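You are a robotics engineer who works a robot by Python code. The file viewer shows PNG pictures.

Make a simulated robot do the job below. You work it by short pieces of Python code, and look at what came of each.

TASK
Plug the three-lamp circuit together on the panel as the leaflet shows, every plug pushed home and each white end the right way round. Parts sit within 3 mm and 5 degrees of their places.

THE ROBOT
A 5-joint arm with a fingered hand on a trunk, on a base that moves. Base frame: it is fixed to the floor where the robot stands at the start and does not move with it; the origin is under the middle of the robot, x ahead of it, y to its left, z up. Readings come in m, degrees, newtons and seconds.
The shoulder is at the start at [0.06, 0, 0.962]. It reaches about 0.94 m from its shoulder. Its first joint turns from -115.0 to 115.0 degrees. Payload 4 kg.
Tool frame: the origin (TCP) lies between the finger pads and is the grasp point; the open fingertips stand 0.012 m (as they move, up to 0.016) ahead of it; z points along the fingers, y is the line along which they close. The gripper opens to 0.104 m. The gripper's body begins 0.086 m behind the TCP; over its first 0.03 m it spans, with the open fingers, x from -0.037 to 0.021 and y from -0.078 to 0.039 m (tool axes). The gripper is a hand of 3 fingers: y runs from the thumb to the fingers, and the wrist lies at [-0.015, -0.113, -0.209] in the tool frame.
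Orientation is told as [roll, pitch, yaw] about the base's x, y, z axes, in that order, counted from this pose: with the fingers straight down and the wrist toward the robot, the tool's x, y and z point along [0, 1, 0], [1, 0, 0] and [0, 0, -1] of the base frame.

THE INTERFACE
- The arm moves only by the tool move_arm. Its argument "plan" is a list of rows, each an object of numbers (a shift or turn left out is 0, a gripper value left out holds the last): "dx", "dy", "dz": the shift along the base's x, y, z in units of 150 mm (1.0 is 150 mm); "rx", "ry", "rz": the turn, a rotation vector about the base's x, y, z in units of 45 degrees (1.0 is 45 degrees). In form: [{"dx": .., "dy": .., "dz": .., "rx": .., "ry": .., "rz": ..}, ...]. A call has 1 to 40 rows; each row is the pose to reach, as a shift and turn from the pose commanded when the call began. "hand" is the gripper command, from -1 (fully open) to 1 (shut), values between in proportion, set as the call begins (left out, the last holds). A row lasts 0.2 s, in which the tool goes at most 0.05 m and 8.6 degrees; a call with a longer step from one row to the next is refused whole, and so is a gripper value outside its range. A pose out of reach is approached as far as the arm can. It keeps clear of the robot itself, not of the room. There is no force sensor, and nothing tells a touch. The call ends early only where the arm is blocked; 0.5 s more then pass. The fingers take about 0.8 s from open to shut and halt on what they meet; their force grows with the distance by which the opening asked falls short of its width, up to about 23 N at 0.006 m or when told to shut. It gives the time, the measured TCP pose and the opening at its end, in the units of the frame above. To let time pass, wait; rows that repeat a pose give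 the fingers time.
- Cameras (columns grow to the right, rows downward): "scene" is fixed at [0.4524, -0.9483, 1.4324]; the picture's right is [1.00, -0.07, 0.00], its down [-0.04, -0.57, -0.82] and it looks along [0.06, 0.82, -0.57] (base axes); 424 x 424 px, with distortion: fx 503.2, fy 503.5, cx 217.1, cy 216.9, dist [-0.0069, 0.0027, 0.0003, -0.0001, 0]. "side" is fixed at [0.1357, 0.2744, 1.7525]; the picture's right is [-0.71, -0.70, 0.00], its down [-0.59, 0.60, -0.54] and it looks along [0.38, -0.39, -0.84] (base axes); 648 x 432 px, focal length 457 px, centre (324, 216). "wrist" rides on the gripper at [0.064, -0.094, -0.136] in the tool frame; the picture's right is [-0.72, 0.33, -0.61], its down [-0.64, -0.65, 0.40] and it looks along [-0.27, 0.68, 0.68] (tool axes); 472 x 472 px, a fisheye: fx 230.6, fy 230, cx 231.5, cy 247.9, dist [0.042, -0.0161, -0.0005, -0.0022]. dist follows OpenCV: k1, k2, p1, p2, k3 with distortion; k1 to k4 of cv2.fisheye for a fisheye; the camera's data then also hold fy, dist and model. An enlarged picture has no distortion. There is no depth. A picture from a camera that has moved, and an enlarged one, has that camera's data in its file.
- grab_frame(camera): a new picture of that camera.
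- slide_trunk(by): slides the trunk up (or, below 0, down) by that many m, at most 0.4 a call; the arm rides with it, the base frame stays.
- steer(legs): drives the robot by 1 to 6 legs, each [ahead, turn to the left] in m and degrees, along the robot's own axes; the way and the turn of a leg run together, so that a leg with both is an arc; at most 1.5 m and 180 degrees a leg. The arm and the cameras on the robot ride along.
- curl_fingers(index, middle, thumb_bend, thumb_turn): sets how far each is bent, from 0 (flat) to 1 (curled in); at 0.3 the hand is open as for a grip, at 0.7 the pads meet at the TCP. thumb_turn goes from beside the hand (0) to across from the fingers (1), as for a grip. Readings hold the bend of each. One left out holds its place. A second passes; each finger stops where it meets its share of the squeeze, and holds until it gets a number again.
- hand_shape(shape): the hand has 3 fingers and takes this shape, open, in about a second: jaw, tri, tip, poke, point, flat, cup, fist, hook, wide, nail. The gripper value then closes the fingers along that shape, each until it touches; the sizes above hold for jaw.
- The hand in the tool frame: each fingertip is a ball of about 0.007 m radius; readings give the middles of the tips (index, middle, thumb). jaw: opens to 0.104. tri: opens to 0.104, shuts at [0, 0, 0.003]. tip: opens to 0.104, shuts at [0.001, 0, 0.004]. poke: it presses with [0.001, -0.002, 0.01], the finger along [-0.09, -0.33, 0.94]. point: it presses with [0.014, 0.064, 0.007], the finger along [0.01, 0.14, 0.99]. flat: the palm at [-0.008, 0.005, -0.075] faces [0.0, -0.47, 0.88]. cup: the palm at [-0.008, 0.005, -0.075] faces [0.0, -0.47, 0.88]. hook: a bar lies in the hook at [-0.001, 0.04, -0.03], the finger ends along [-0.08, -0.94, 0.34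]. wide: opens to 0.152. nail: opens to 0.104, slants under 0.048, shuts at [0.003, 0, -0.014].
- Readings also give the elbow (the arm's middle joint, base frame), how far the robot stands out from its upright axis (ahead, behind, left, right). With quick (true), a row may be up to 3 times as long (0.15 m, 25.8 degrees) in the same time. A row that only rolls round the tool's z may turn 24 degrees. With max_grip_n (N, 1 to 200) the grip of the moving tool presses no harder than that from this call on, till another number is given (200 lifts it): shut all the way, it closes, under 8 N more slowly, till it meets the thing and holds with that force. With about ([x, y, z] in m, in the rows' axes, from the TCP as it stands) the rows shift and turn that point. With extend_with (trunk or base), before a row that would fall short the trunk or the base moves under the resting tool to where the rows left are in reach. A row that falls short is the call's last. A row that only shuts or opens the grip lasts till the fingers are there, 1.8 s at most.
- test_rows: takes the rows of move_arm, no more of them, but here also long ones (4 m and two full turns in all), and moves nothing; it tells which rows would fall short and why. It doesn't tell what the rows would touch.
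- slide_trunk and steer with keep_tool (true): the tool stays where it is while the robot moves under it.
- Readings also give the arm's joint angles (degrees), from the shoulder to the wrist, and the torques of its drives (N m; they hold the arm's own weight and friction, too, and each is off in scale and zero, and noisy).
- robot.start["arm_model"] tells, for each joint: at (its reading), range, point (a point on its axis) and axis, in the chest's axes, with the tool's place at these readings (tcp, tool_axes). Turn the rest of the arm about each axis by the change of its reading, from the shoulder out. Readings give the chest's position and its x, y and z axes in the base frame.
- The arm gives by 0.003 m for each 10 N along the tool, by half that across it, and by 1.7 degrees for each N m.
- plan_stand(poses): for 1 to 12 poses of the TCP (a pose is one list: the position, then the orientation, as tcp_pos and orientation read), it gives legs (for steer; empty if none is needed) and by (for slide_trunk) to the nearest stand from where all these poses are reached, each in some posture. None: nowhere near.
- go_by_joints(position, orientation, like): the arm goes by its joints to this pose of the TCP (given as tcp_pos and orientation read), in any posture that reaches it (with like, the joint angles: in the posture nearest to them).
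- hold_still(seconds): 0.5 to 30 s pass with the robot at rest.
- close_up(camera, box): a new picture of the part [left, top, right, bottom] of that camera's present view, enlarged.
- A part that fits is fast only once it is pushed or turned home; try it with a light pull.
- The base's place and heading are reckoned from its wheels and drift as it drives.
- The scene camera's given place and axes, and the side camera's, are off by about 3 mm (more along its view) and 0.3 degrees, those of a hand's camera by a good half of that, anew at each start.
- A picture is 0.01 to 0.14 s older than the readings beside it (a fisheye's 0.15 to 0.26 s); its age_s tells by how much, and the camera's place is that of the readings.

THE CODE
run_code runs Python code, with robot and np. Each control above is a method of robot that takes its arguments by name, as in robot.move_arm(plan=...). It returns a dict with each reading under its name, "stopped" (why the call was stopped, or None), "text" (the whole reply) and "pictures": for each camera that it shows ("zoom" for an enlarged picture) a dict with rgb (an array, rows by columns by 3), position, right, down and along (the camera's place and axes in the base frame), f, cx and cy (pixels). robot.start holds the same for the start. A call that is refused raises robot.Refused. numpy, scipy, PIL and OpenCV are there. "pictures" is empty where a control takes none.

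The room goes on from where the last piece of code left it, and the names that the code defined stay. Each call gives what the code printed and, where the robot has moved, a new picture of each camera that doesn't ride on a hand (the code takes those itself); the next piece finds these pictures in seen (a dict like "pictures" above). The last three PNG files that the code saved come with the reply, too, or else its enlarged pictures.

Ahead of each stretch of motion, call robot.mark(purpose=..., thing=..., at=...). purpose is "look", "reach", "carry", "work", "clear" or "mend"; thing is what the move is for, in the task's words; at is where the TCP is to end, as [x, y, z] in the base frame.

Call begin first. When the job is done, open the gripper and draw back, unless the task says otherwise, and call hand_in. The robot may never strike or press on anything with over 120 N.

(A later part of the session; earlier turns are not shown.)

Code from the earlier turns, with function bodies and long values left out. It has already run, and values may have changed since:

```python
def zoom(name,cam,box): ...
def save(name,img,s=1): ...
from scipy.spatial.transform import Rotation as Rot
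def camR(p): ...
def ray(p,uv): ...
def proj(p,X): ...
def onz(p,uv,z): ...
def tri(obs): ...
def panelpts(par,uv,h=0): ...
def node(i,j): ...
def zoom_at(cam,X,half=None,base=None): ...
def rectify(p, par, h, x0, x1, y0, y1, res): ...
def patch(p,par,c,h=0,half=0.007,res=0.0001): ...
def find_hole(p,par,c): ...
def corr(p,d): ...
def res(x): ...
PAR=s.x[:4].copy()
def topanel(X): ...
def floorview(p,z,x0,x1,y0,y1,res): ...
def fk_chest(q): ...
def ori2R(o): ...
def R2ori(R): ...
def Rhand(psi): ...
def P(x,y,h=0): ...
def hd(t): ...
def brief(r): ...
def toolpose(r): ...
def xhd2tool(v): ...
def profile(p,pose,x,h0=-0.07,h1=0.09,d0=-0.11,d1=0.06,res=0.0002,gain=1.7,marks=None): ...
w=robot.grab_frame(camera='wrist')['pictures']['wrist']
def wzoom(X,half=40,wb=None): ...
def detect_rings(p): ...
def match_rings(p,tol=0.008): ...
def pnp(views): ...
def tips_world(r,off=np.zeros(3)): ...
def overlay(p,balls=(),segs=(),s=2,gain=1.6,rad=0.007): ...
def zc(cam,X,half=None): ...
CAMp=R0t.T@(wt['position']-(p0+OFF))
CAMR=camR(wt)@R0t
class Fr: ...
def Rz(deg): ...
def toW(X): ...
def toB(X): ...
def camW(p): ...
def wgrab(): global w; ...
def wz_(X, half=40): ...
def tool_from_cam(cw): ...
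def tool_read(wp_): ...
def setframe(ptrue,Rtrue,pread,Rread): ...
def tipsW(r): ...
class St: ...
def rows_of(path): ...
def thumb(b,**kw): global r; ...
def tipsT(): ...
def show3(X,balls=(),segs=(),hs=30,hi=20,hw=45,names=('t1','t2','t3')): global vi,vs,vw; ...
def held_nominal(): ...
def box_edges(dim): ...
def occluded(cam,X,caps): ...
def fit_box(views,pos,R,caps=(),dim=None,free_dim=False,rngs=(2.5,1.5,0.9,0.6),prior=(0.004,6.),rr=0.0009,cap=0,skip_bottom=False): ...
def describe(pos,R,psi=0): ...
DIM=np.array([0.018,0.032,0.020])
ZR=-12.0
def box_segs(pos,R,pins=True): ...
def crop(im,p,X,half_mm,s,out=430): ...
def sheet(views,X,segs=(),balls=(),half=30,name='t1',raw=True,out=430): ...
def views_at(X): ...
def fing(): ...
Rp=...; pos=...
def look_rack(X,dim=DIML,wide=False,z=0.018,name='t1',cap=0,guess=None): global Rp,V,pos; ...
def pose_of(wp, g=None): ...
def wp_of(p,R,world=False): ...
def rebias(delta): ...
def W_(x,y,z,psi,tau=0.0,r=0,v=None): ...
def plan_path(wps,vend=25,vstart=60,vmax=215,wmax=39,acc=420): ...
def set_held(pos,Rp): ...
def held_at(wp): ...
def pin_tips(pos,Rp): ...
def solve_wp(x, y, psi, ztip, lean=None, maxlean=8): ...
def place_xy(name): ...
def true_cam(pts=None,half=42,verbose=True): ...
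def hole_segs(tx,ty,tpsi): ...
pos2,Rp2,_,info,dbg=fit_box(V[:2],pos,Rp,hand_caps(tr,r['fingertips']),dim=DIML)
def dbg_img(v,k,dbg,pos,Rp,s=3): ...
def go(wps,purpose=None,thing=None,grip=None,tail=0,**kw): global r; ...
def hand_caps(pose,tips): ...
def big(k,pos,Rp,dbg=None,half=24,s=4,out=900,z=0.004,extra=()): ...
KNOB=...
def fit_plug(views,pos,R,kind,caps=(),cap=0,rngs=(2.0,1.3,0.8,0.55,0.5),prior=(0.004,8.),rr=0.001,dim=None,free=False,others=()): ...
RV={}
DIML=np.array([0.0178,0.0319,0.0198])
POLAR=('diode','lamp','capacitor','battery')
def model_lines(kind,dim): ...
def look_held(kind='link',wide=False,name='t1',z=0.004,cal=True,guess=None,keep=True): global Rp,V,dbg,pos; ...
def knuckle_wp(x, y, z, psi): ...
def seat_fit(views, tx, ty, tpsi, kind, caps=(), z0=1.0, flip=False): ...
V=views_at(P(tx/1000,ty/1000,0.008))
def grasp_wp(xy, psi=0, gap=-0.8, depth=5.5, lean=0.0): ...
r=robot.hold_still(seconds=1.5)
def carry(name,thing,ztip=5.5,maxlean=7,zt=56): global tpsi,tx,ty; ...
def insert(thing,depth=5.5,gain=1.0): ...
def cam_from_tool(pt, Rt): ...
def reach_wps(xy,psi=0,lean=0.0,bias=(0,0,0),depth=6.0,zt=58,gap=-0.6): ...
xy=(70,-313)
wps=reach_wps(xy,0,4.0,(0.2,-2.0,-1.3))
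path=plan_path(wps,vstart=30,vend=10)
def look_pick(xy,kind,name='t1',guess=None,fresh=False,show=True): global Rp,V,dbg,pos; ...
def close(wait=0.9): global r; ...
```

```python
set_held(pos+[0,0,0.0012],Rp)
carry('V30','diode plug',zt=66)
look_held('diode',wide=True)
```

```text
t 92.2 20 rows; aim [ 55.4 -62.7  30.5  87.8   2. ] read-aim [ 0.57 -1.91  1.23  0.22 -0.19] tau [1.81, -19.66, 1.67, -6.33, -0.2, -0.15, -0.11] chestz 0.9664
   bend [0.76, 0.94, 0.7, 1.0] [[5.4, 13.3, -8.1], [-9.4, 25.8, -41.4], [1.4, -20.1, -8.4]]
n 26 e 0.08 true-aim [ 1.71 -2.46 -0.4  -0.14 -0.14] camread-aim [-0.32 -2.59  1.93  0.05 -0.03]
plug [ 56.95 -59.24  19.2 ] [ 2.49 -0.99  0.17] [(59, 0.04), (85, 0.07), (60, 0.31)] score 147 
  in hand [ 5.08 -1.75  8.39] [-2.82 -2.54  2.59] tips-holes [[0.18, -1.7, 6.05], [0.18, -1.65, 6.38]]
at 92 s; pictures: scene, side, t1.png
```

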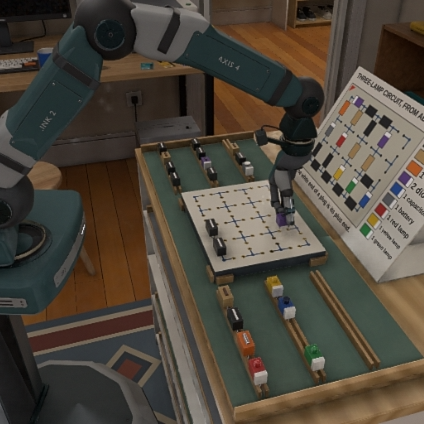

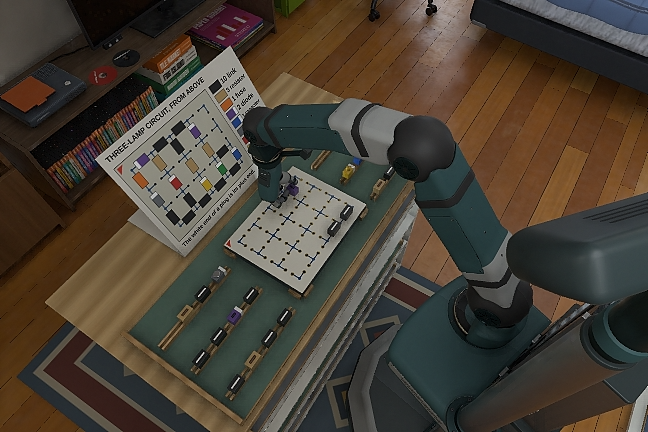

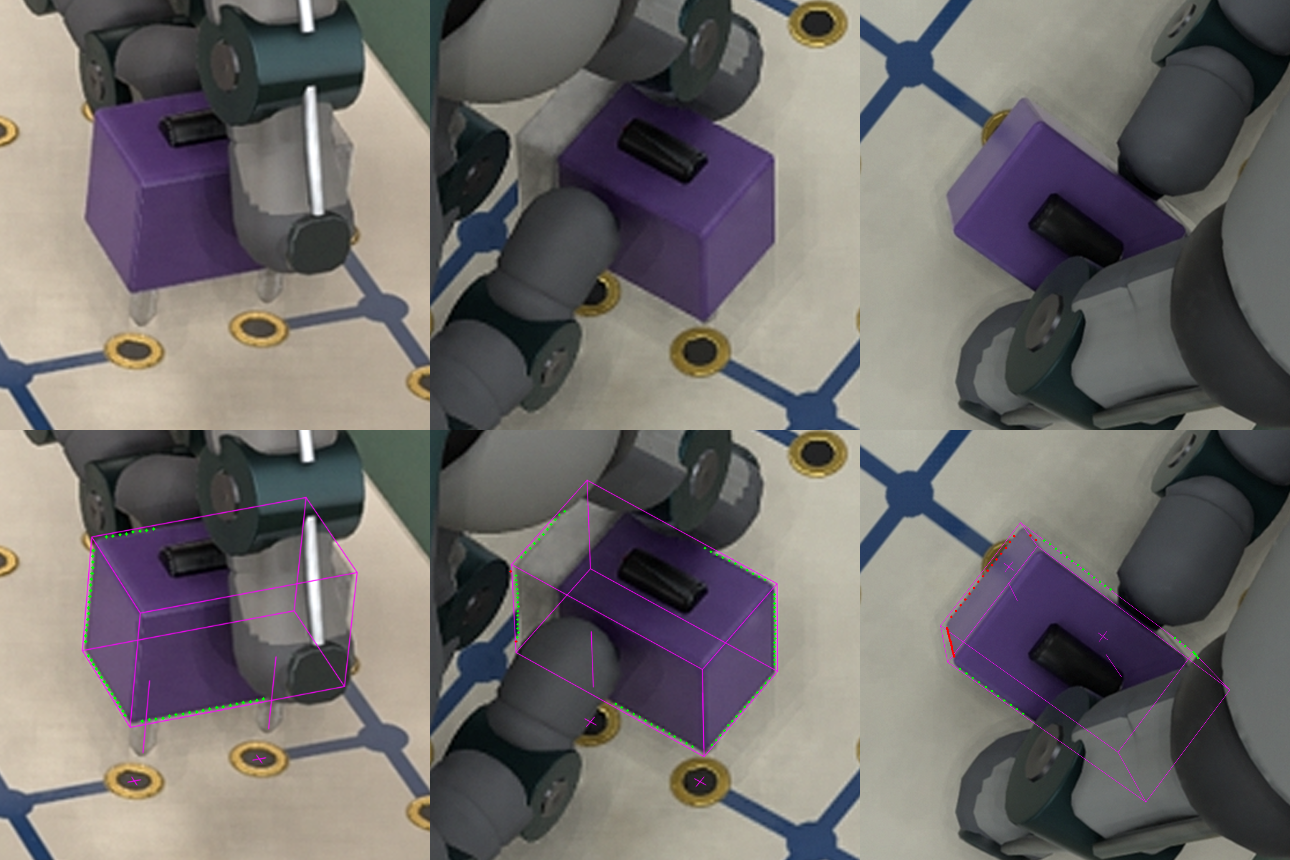

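```python
insert('diode plug',depth=7.5)
look_held('diode',wide=True)
```

```text
t 93.8 8 rows; aim [ 55.6 -60.1  16.   87.6   2. ] read-aim [ 0.61 -1.57  1.74  0.26 -0.19] tau [1.31, -17.12, 1.76, -4.91, -0.17, -0.02, -0.04] chestz 0.9665
   bend [0.77, 0.94, 0.35, 1.0] [[5.4, 13.7, -10.5], [-9.4, 25.8, -41.4], [2.5, -20.9, -8.3]]
n 23 e 0.17 true-aim [ 0.8  -3.12  0.43 -0.01 -0.08] camread-aim [-0.15 -3.46  2.86  0.23 -0.17]
plug [ 56.63 -57.71   6.66] [ 2.97 -0.79  0.09] [(61, 0.07), (79, 0.07), (62, 0.04)] score 148 
  in hand [ 4.67 -2.13  7.23] [-2.67 -3.02  2.53] tips-holes [[-0.19, -0.05, -6.45], [-0.2, -0.02, -6.19]]
at 94 s; pictures: scene, side, t1.png
```

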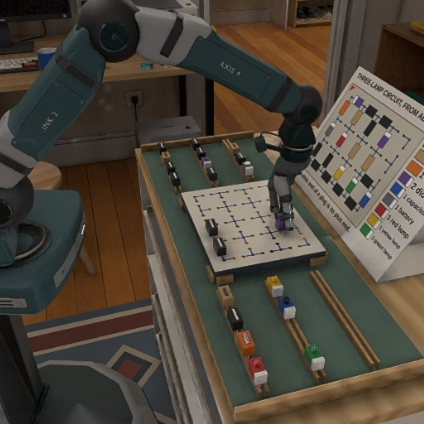

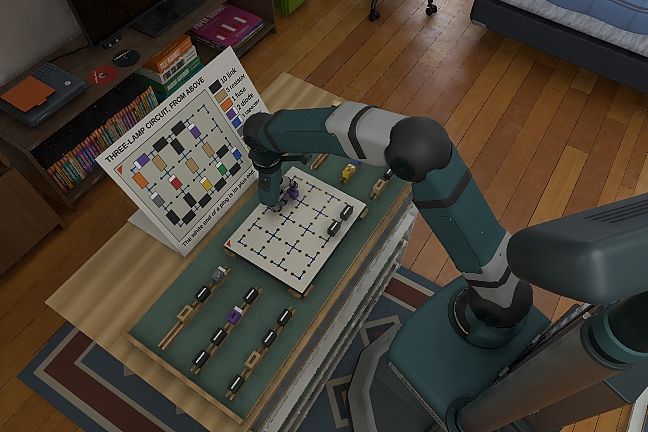

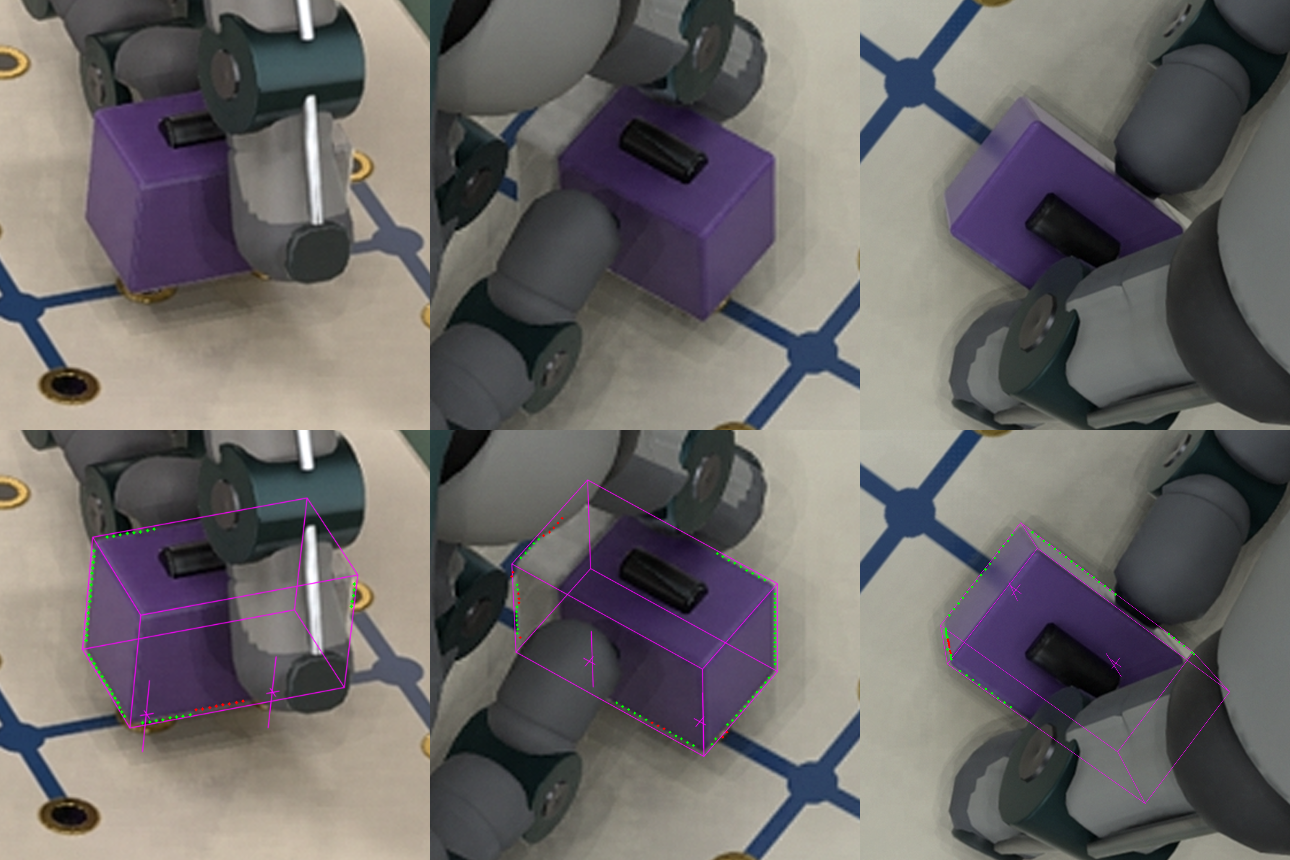

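```python
go([W_(*(St.wp+[0.3,1.2,-8.5,0,0]),v=16)],vstart=10,vend=10,tail=2); fing()
look_held('diode',wide=True)
```

```text
t 94.9 5 rows; aim [ 55.9 -58.9   7.5  87.6   2. ] read-aim [ 0.75 -1.64  3.46  0.26 -0.19] tau [1.45, -15.65, 1.4, -3.88, -0.17, -0.02, -0.05] chestz 0.9665
   bend [0.77, 0.94, 0.36, 0.99] [[5.5, 13.0, -9.8], [-9.4, 25.8, -41.4], [5.0, -22.8, -10.3]]
n 22 e 0.1 true-aim [ 1.4  -2.17  2.19  0.01 -0.15] camread-aim [ 0.02 -2.66  4.62  0.17 -0.2 ]
plug [ 56.64 -56.78   5.21] [-1.14 -0.19  0.24] [(68, 0.07), (71, 0.08), (74, 0.06)] score 147 
  in hand [ 5.69 -3.38  1.97] [-2.1   1.13  2.6 ] tips-holes [[-0.32, -0.08, -7.82], [-0.32, 0.0, -7.75]]
at 95 s; pictures: scene, side, t1.png
```

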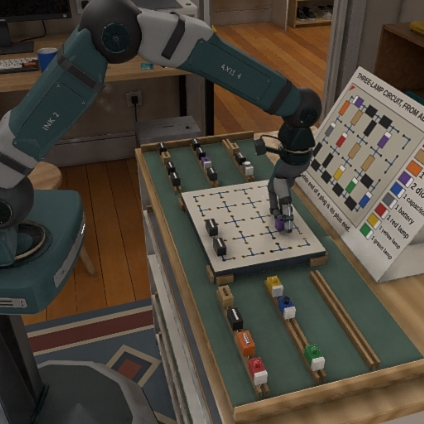

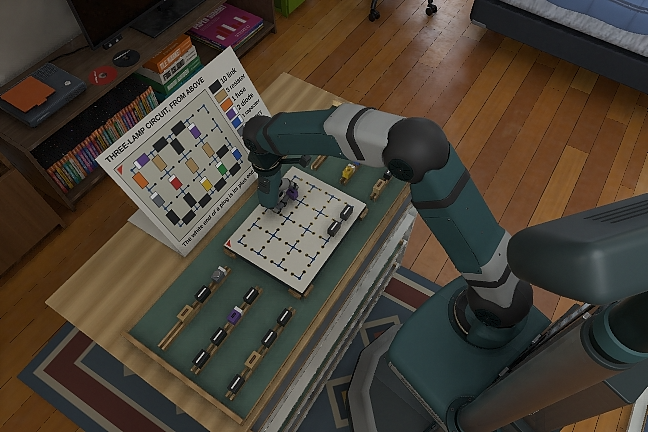

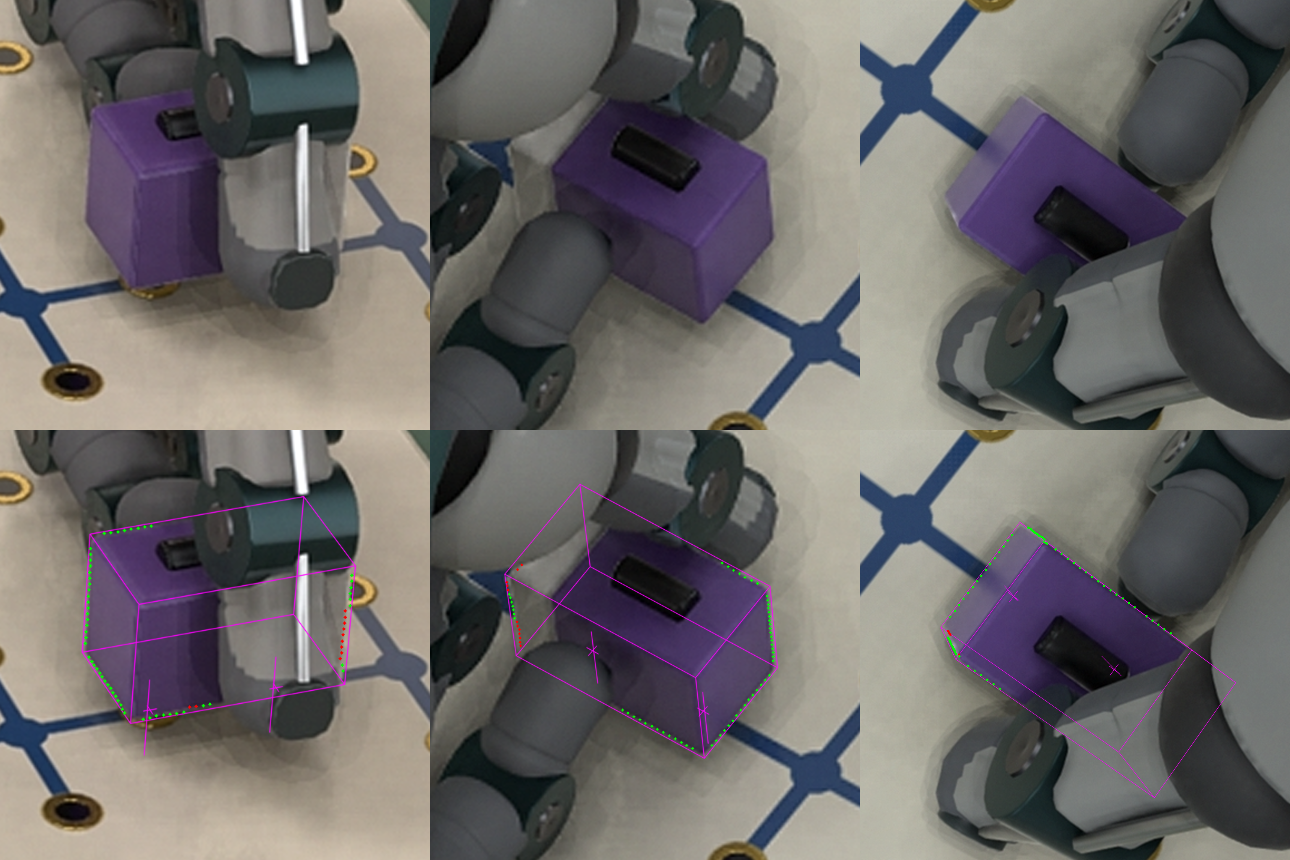

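```python
def release(thing):
    robot.mark(purpose='clear',thing=thing,at=[float(v) for v in r['tcp_pos']]); thumb(0.3)
def reach(xy_,kind,thing,psi=0,lean=1.0,bias=(0,0,-1.3),**kw):
    global xy
    xy=xy_; go(reach_wps(xy,psi,lean,bias,**kw),purpose='reach',thing=thing,tail=2,vstart=30,vend=10); fing()
    look_pick(xy,kind)
release('diode plug')
reach((-20,-259),'capacitor','capacitor plug',lean=1.0,bias=(0.2,-1.7,-1.3),depth=6.5)
```

```text
t 96.1 thumb 0.3 index [  6.4  13.6 -10.7] thumb [ 10.5 -31.4 -17.7] w 0.031 read-aim [ 0.94 -1.27  2.16  0.26 -0.19]
t 101.0 22 rows; aim [ -25.7 -257.2   -5.1    0.     1. ] read-aim [ 0.59 -2.54  1.48  0.09  0.01] tau [1.64, -20.01, 1.72, -6.2, -0.21, -0.15, -0.06] chestz 0.9664
   bend [0.77, 0.94, 0.34, 0.95] [[4.1, 13.5, -9.8], [-9.4, 25.8, -41.4], [6.5, -48.2, -33.8]]
true-aim [ 0.17 -2.21 -1.3 ] plug [ -20.89 -259.05  -11.87] [0.01 0.34 0.27] [(93, 0.03), (103, 0.04), (72, 0.03)] 
  in hand [ 5.35 -2.98  2.93] [-0.53 -0.61  0.39] index in plug [16.6 -1.5 12.6] thumb [-44.8   1.1  37.2]
at 101 s; pictures: scene, side, t1.png
```

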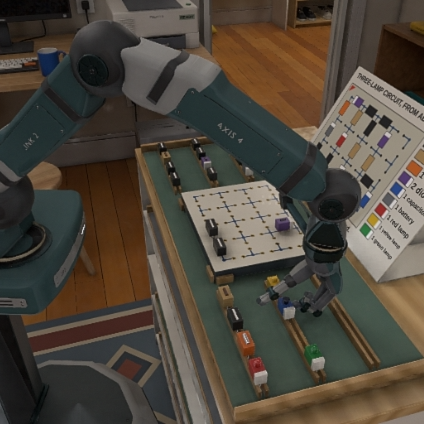

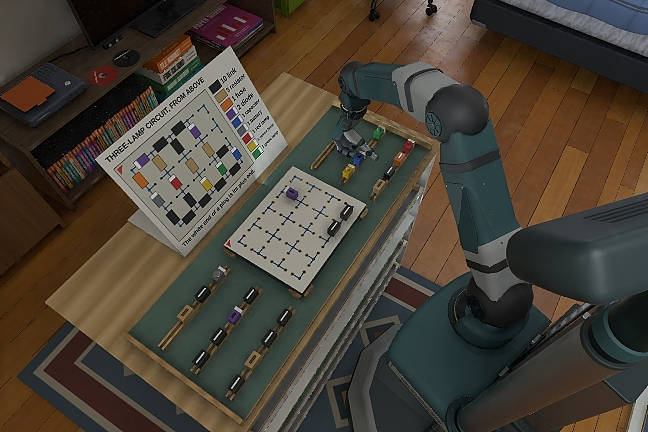

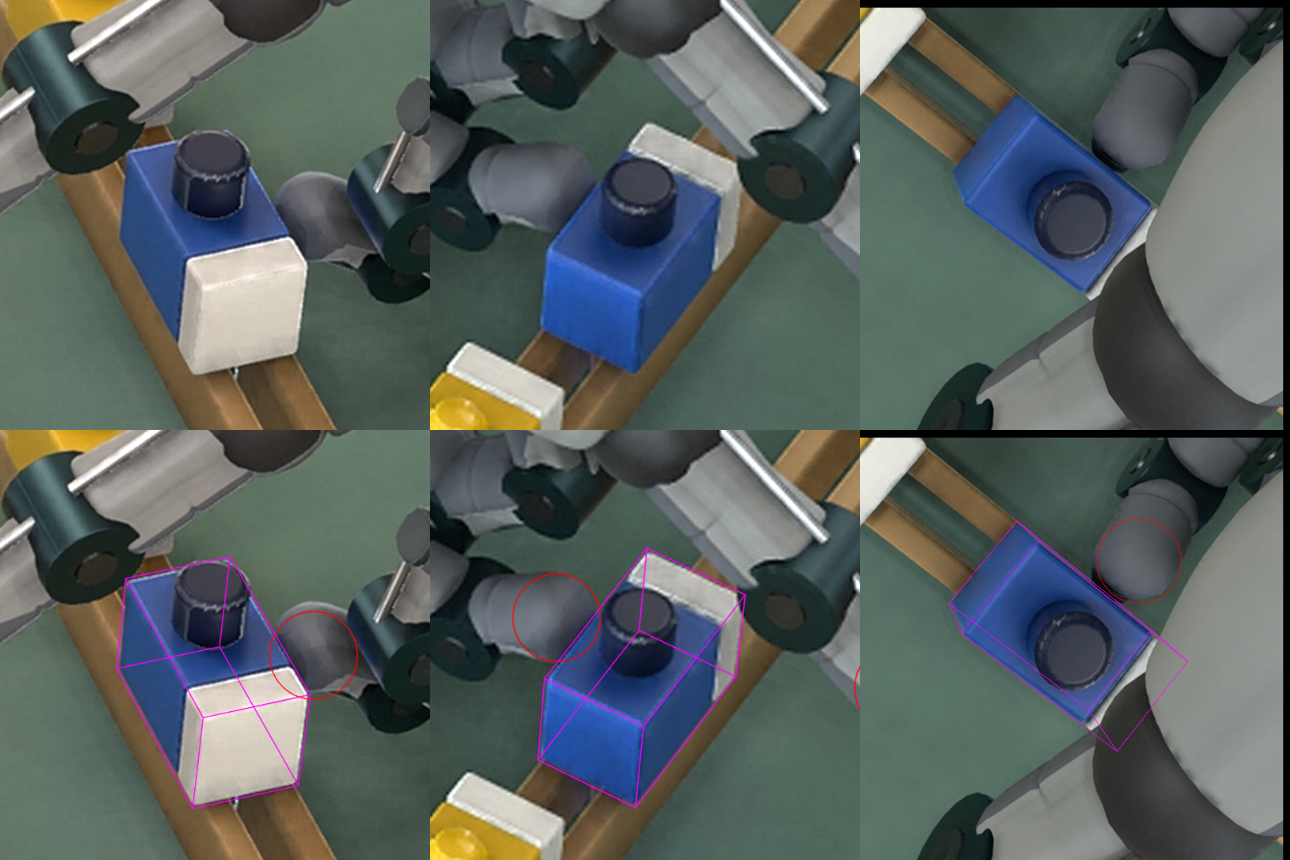

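```python
def close(wait=0.9,turn=0.95):
    global r
    thumb(0.72,thumb_turn=turn); r=robot.hold_still(seconds=wait); print('t',r['clock'],r['joint torques']); fing()
close(1.1)
look_pick(xy,'capacitor',guess=(pos,Rp))
def check_seat(name,kind,z0=5.0,cap=-1,psi=None,pic=None):
    x_,y_,ps_=place_xy(name); ps_=ps_ if psi is None else psi; X=P(x_/1000,y_/1000,0.012); Vs=[zc('scene',X,32),zc('side',X,22)]
    c0=St.cap; St.cap=cap; ps,Rq,info,db,c=seat_fit(Vs,x_,y_,ps_,kind,hand_caps(St.true,r['fingertips']),z0=z0); St.cap=c0
    print(name,*[a_.round(2) for a_ in describe(ps,Rq,ps_)],info,'corners',c.round(2))
    if pic: sheet(Vs,ps+[0,0,0.008],box_segs(ps,Rq,False),name=pic,raw=False,out=450)
    return ps,Rq,c
_=check_seat('V30','diode',pic='t2')
```

```text
t 102.3 thumb 0.72 index [ 4.1 13.5 -9.8] thumb [  4.7 -34.  -18.1] w 0.0333 read-aim [ 0.61 -2.44  1.48  0.09  0.01]
t 103.4 [1.31, -17.93, 1.7, -5.62, -0.21, -0.39, -0.06]
   bend [0.76, 0.94, 0.33, 0.98] [[5.2, 13.7, -9.3], [-9.4, 25.8, -41.4], [5.4, -25.1, -10.2]]
true-aim [ 0.06 -2.54 -1.29] plug [ -20.54 -258.84  -11.57] [0.28 2.48 0.11] [(54, 0.02), (61, 0.02), (68, 0.06)] 
  in hand [ 5.9  -2.53  2.64] [-0.27  1.53  0.22] index in plug [15.9 -0.8 12.4] thumb [-22.9  -0.5  12.2]
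V30 [ 56.64 -57.13   5.27] [-1.19 -0.13  0.04] [(101, 0.09), (116, 0.03)] corners [5.5  5.43 5.12 5.05]
at 103 s; pictures: scene, side, t1.png, t2.png
```

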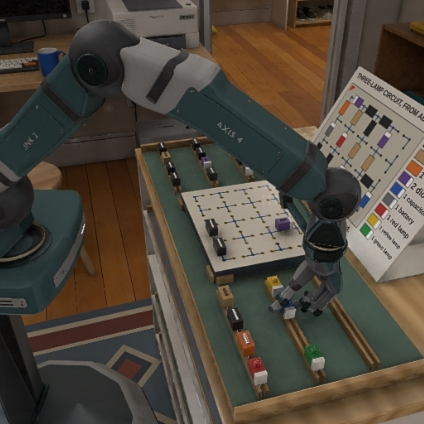

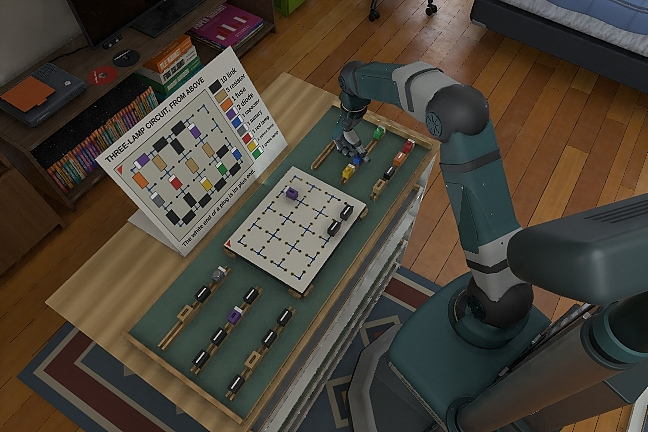

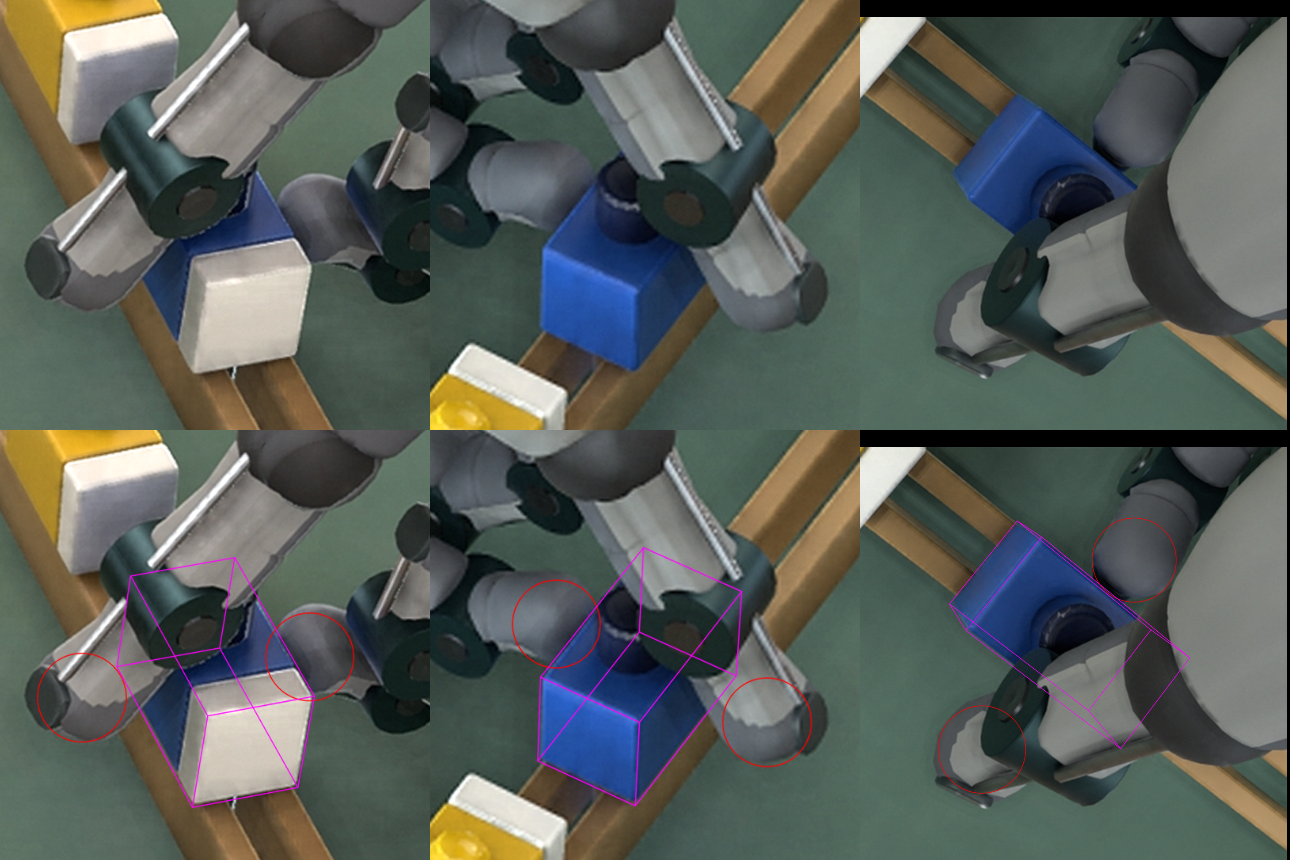

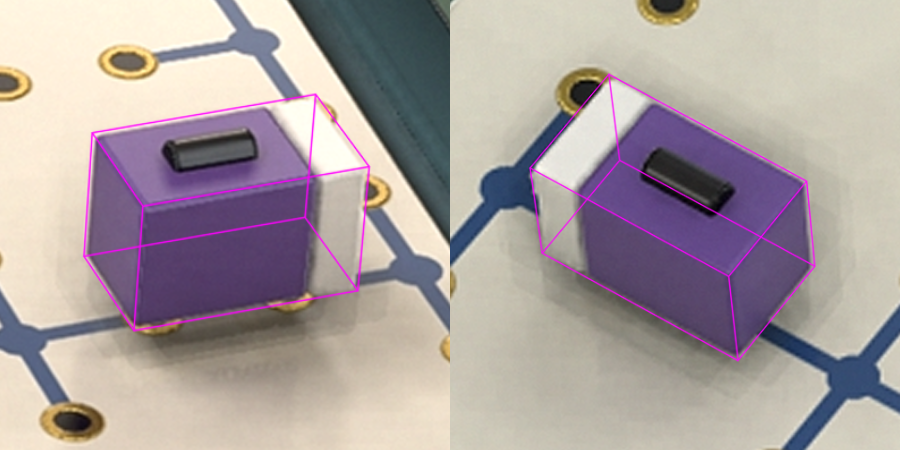

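```python
Xc=pos+[0,0,0.024]
V=[zc('scene',Xc-[0.008,0,0],20),zc('side',Xc-[0.008,0,0],14),V[2]]
for k in range(3): save('t%d'%(k+1),np.clip(V[k]['rgb']*1.9,0,255).astype(np.uint8),2)
```

```text
at 103 s; pictures: t1.png, t2.png, t3.png
```

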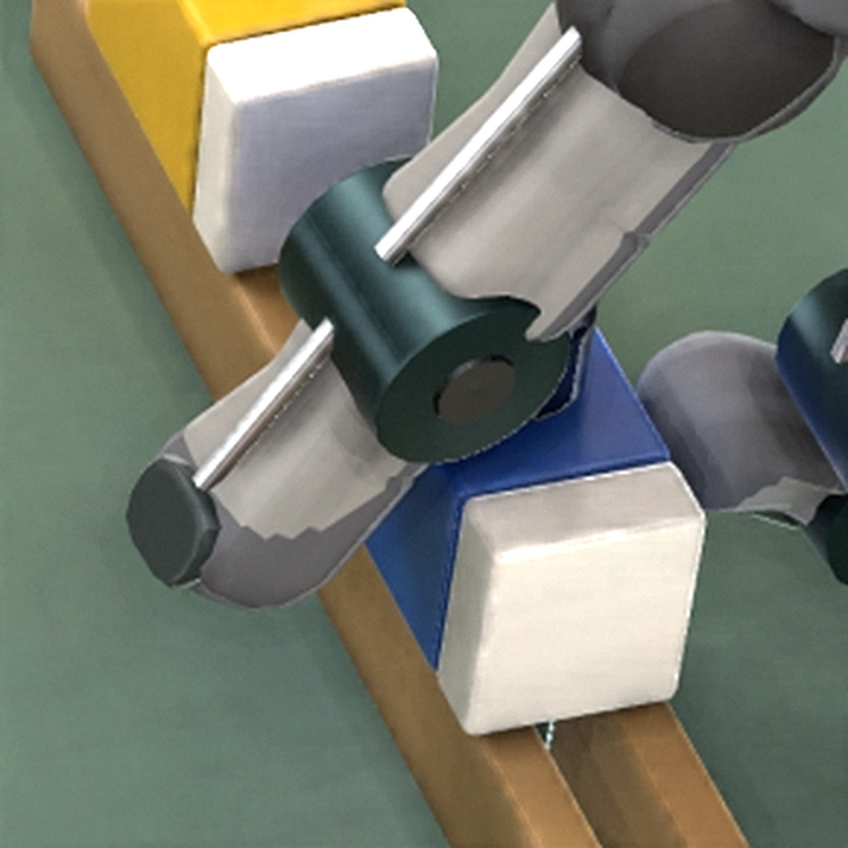

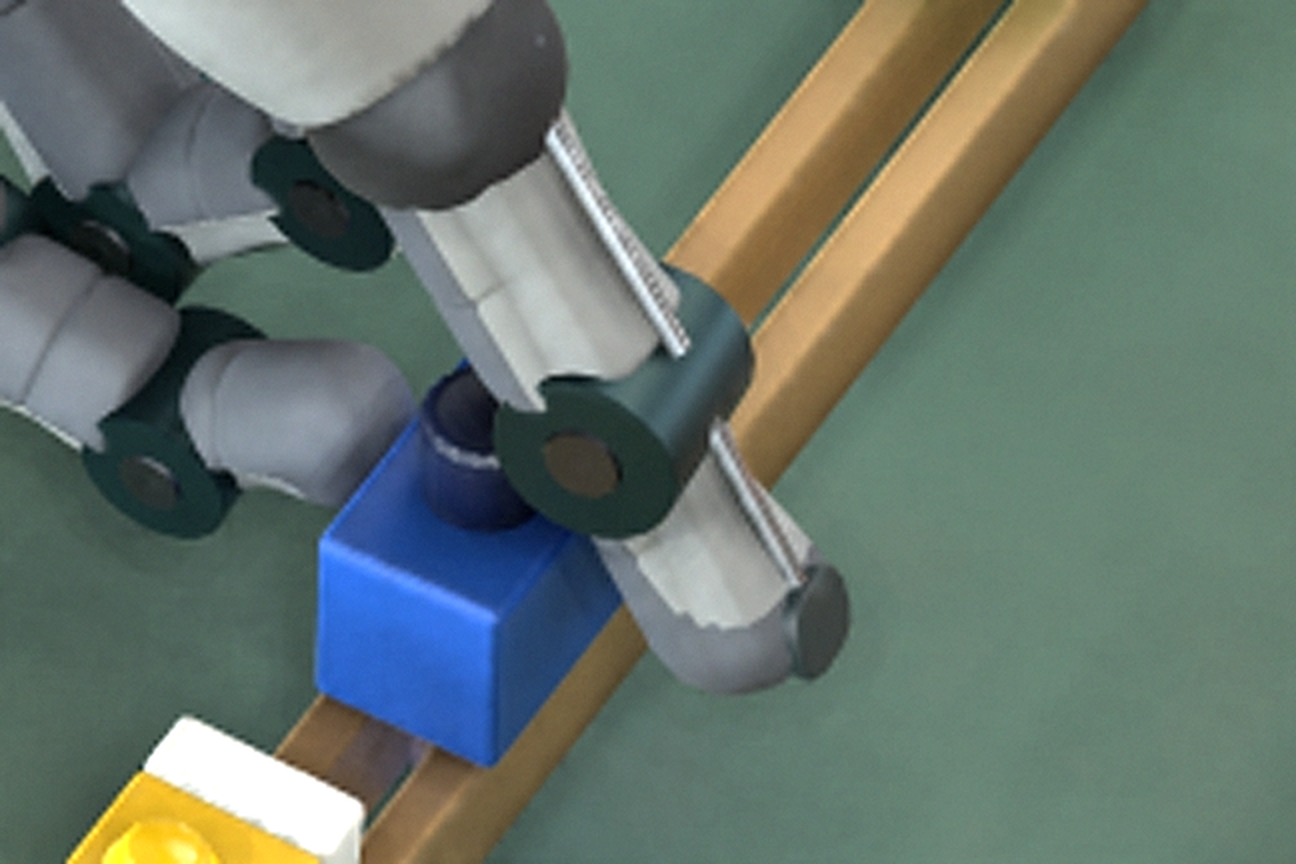

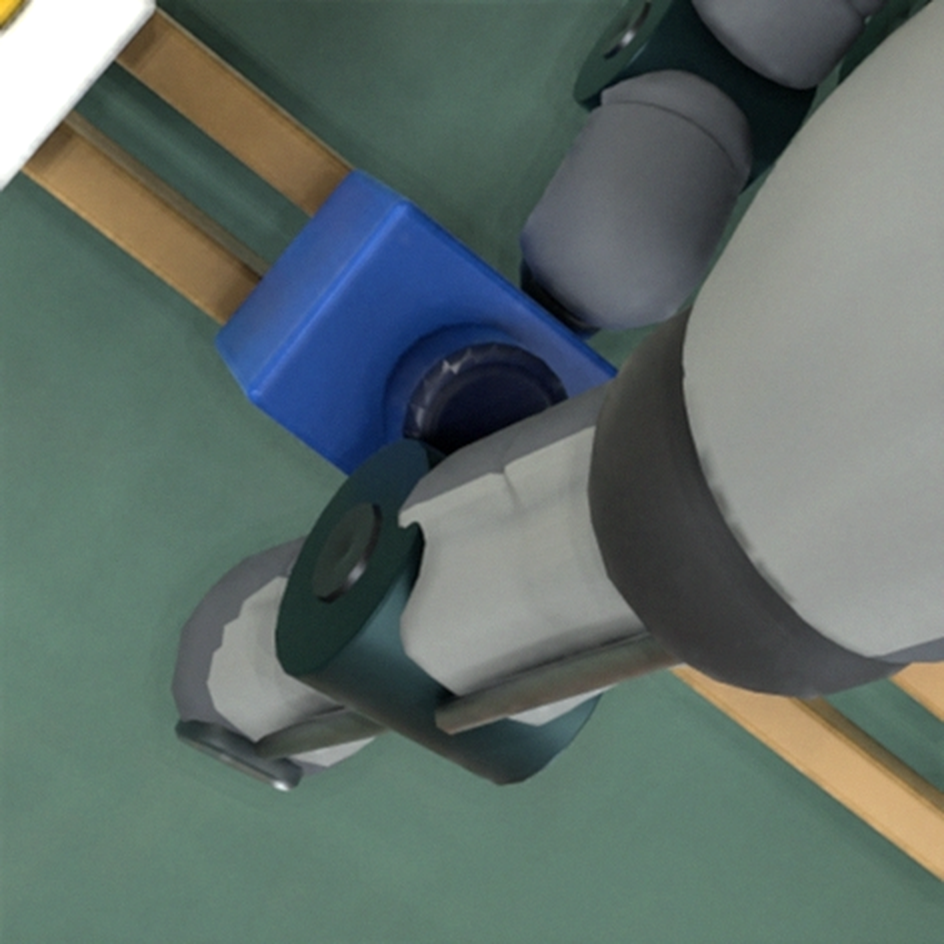

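```python
inplug=lambda X:((X-pos)@Rp*1000).round(1)
capP,e=tri([(V[1],np.array((582,465))/2-.25),(V[2],np.array((346,552))/2-.25)]); print('IP cap +x',inplug(capP),e[0])
# the other cap lies 20 mm along the joint's axis
d_=ray(V[0],np.array((474,390))/2-.25)[0]
for wd in(0.018,0.020,0.022):
    ts=np.linspace(0.8,1.1,3001); Xs=V[0]['position']+ts[:,None]*d_; dist=np.linalg.norm(Xs-capP,axis=1); k=np.where((dist[:-1]>wd)&(dist[1:]<=wd))[0]
    if len(k): print(wd,'cap -x',inplug(Xs[k[0]]),'middle',inplug((Xs[k[0]]+capP)/2))
nail,e=tri([(V[0],np.array((170,523))/2-.25),(V[1],np.array((823,620))/2-.25)]); print('thumb nail',inplug(nail),e[0])
print('tips',inplug(tipsT()))
# can of the capacitor, from the pictures taken in the rack
vs_,vi_=RV[(-20,-259)]; X0=P(-0.02,-0.259,-0.012)
def can(rad,h): 
    t=np.linspace(0,2*np.pi,25); c=[X0+[rad*np.cos(a_),rad*np.sin(a_),h] for a_ in t]; return list(zip(c[:-1],c[1:]))
vs2,vi2=RV[(-20,-205)]; X1=P(-0.02,-0.205,-0.012+0.024)
im=np.hstack([crop(overlay(v,segs=can(0.006,0.028)+can(0.006,0.02),s=4),v,X0+[0,0,0.02],18,4,400) for v in(vs_,vi_)])
im2=np.hstack([crop(overlay(v,[X1],s=4,rad=0.005),v,X1,18,4,400) for v in(vs2,vi2)]); save('t1',np.vstack([im,im2]))
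```

```text
IP cap +x [-11.5   7.5  32.6] 0.0001363852173856855
0.018 cap -x [-10.1 -10.5  32.7] middle [-10.8  -1.5  32.6]
0.02 cap -x [-11.2 -12.4  34.8] middle [-11.4  -2.5  33.7]
0.022 cap -x [-12.2 -14.2  36.6] middle [-11.8  -3.3  34.6]
thumb nail [-30.1  -2.1  15.1] 0.00025227559622688106
tips [[ 15.9  -0.8  12.4]
 [ 27.1 -15.6  44.7]
 [-22.9  -0.5  12.2]]
at 103 s; pictures: t1.png
```

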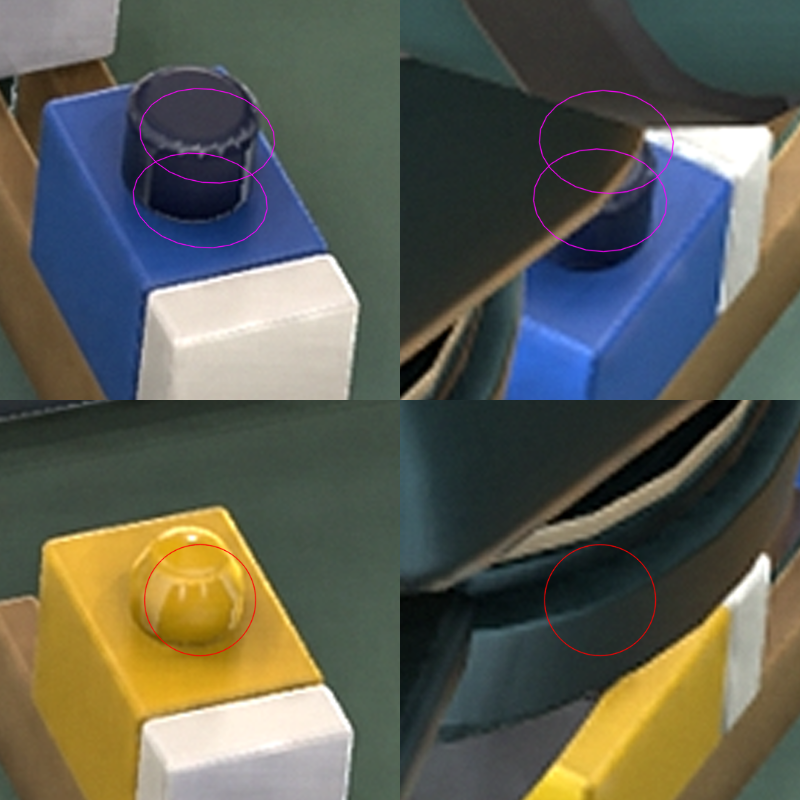

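```python
KNOB.update({'lamp':(0.0055,0,0.024),'capacitor':(0.0072,0,0.0245)})
go([W_(*(St.wp+[0,0,11,0,0]),v=35)],purpose='carry',thing='capacitor plug',vstart=15,vend=25,tail=2); fing()
look_pick(xy,'capacitor',guess=(pos+[0,0,0.008],Rp@Rot.from_euler('y',3,degrees=True).as_matrix()))
```

```text
t 104.3 4 rows; aim [ -25.7 -257.2    5.9    0.     1. ] read-aim [ 1.77 -0.85 -0.12  0.09  0.01] tau [1.76, -19.37, 1.7, -6.65, -0.22, -0.03, -0.12] chestz 0.9664
   bend [0.76, 0.94, 0.37, 0.98] [[5.2, 13.7, -9.3], [-9.4, 25.8, -41.4], [8.3, -20.0, -7.9]]
true-aim [ 1.14 -0.71 -1.3 ] plug [ -20.24 -258.38   -3.46] [-8.75  3.5   0.25] [(54, 0.03), (53, 0.04), (66, 0.07)] 
  in hand [ 4.49 -3.26  5.52] [-9.3   2.53  0.28] index in plug [16.3 -1.8 15.5] thumb [-17.3   1.7  13.1]
at 104 s; pictures: scene, side, t1.png
```

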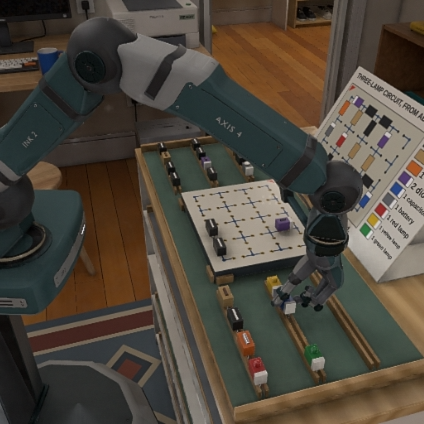

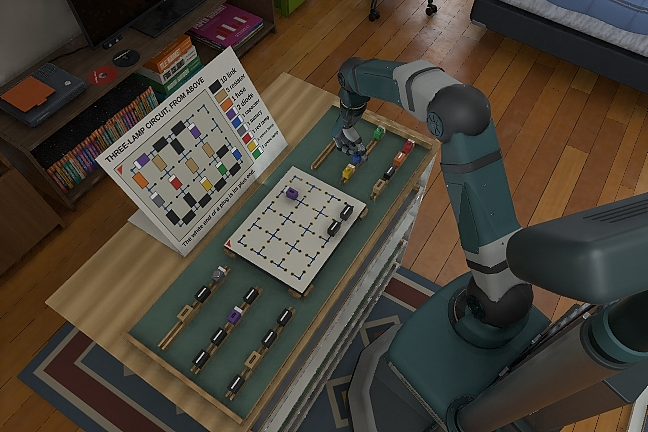

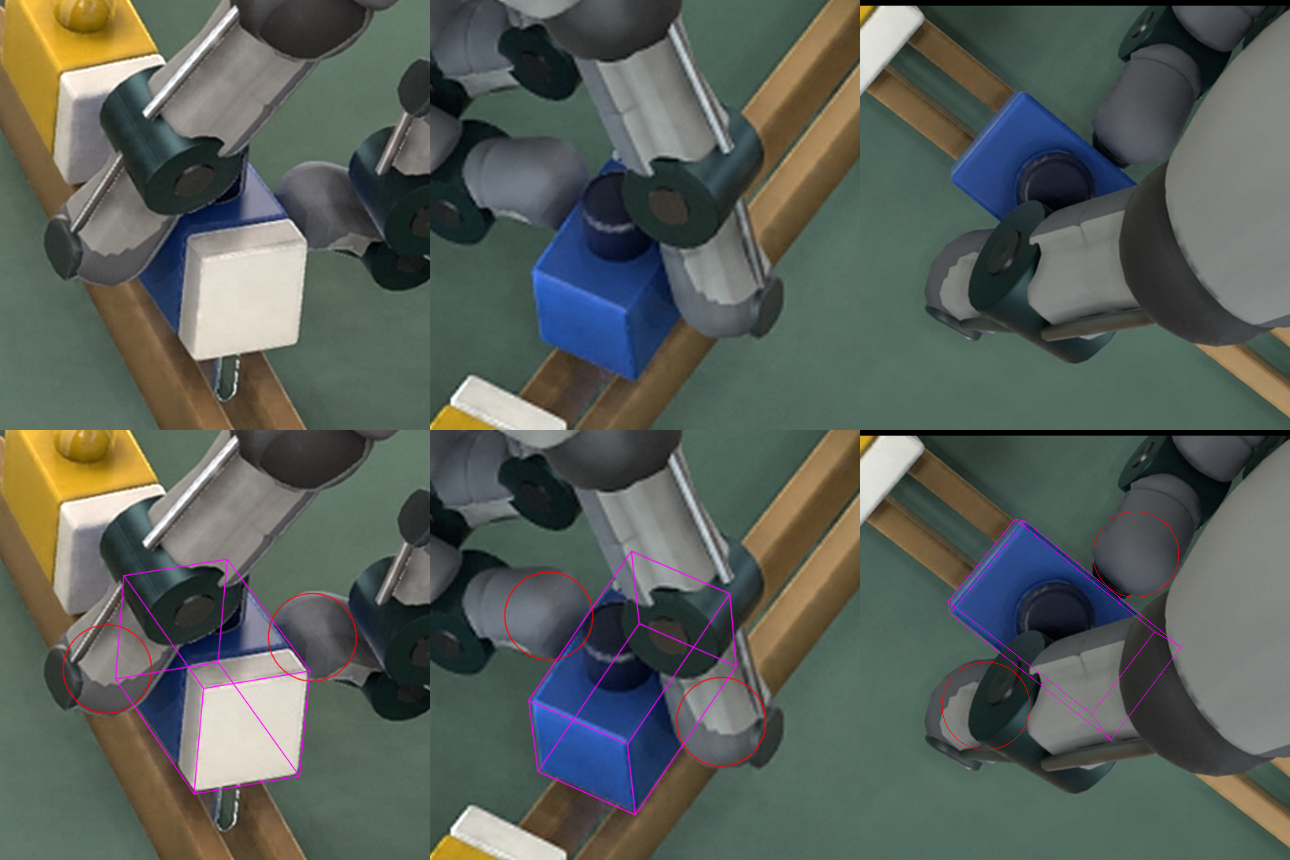

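```python
set_held(pos+[0,0,0.0008],Rp); BIAS=np.array([1.3,-1.8,-1.0,-0.15,0.0])
carry('V42','capacitor plug',zt=66,ztip=6,maxlean=7)
look_held('capacitor',wide=True)
```

```text
t 108.4 20 rows; aim [ -58.5 -116.4   27.1   89.8    7. ] read-aim [ 0.13 -2.08  0.56  0.06 -0.19] tau [1.39, -15.56, 1.67, -5.87, -0.2, 0.04, -0.1] chestz 0.9664
   bend [0.76, 0.94, 0.37, 0.99] [[5.2, 13.7, -9.3], [-9.4, 25.8, -41.4], [7.2, -20.2, -6.9]]
n 7 e 0.11 true-aim [ 0.9  -2.83 -0.84 -0.25 -0.07] camread-aim [ 1.43 -2.91  0.96  0.03 -0.18]
plug [ -57.91 -114.61   17.22] [-1.75 -1.44  2.61] [(72, 0.04), (68, 0.12), (62, 0.15)] score 135 
  in hand [ 4.26 -3.22  6.63] [-8.28  2.9   2.99] tips-holes [[-0.56, -1.44, 3.99], [-0.59, -0.56, 4.46]]
at 108 s; pictures: scene, side, t1.png
```

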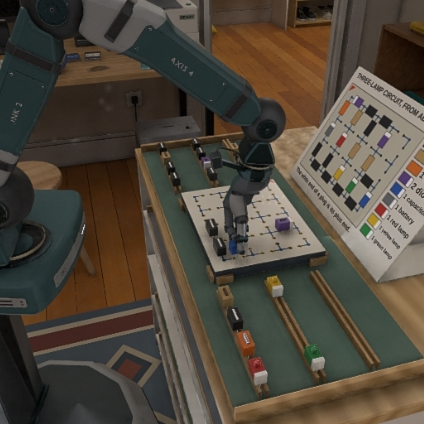

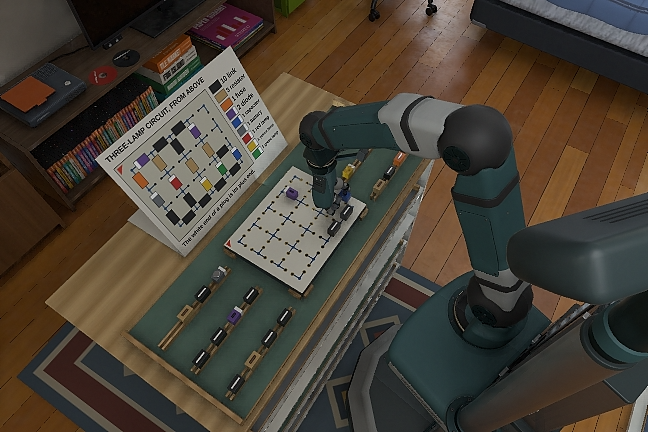

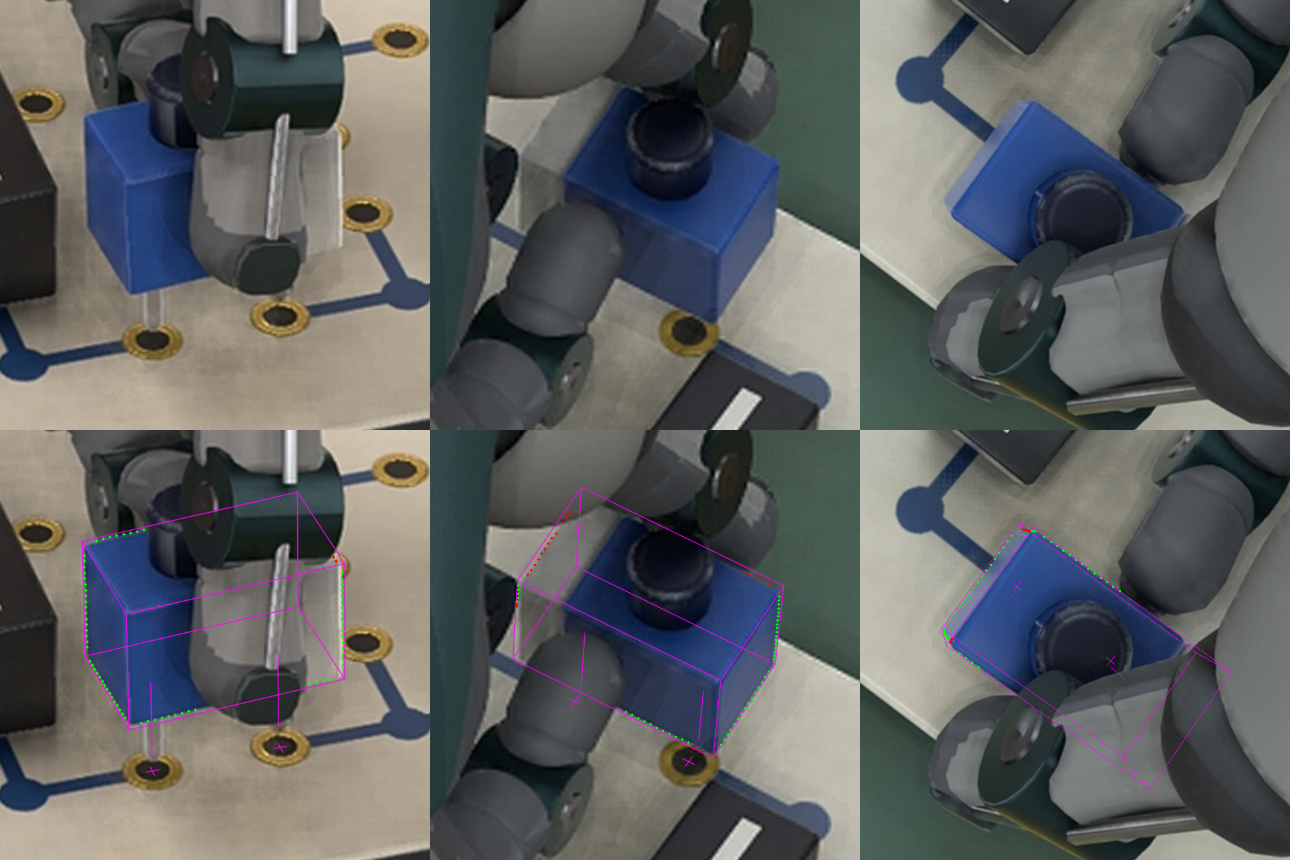

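```python
insert('capacitor plug',depth=7.0)
look_held('capacitor',wide=True)
```

```text
t 110.7 11 rows; aim [ -57.6 -115.9   15.1   87.1    7. ] read-aim [-0.19 -1.73  1.75  0.15 -0.12] tau [1.78, -14.57, 1.44, -4.89, -0.22, -0.19, -0.08] chestz 0.9665
   bend [0.77, 0.94, 0.37, 0.99] [[5.4, 14.0, -10.6], [-9.4, 25.8, -41.4], [7.2, -21.3, -8.3]]
n 6 e 0.09 true-aim [ 0.32 -1.54  0.16 -0.17 -0.02] camread-aim [ 0.38 -2.12  2.72  0.01 -0.02]
plug [ -57.05 -113.61    8.39] [-3.54 -0.76  0.14] [(67, 0.04), (71, 0.12), (66, 0.1)] score 143 
  in hand [ 4.18 -3.93  4.37] [-7.78  4.43  2.95] tips-holes [[0.13, -0.44, -4.71], [0.13, -0.39, -4.46]]
at 111 s; pictures: scene, side, t1.png
```

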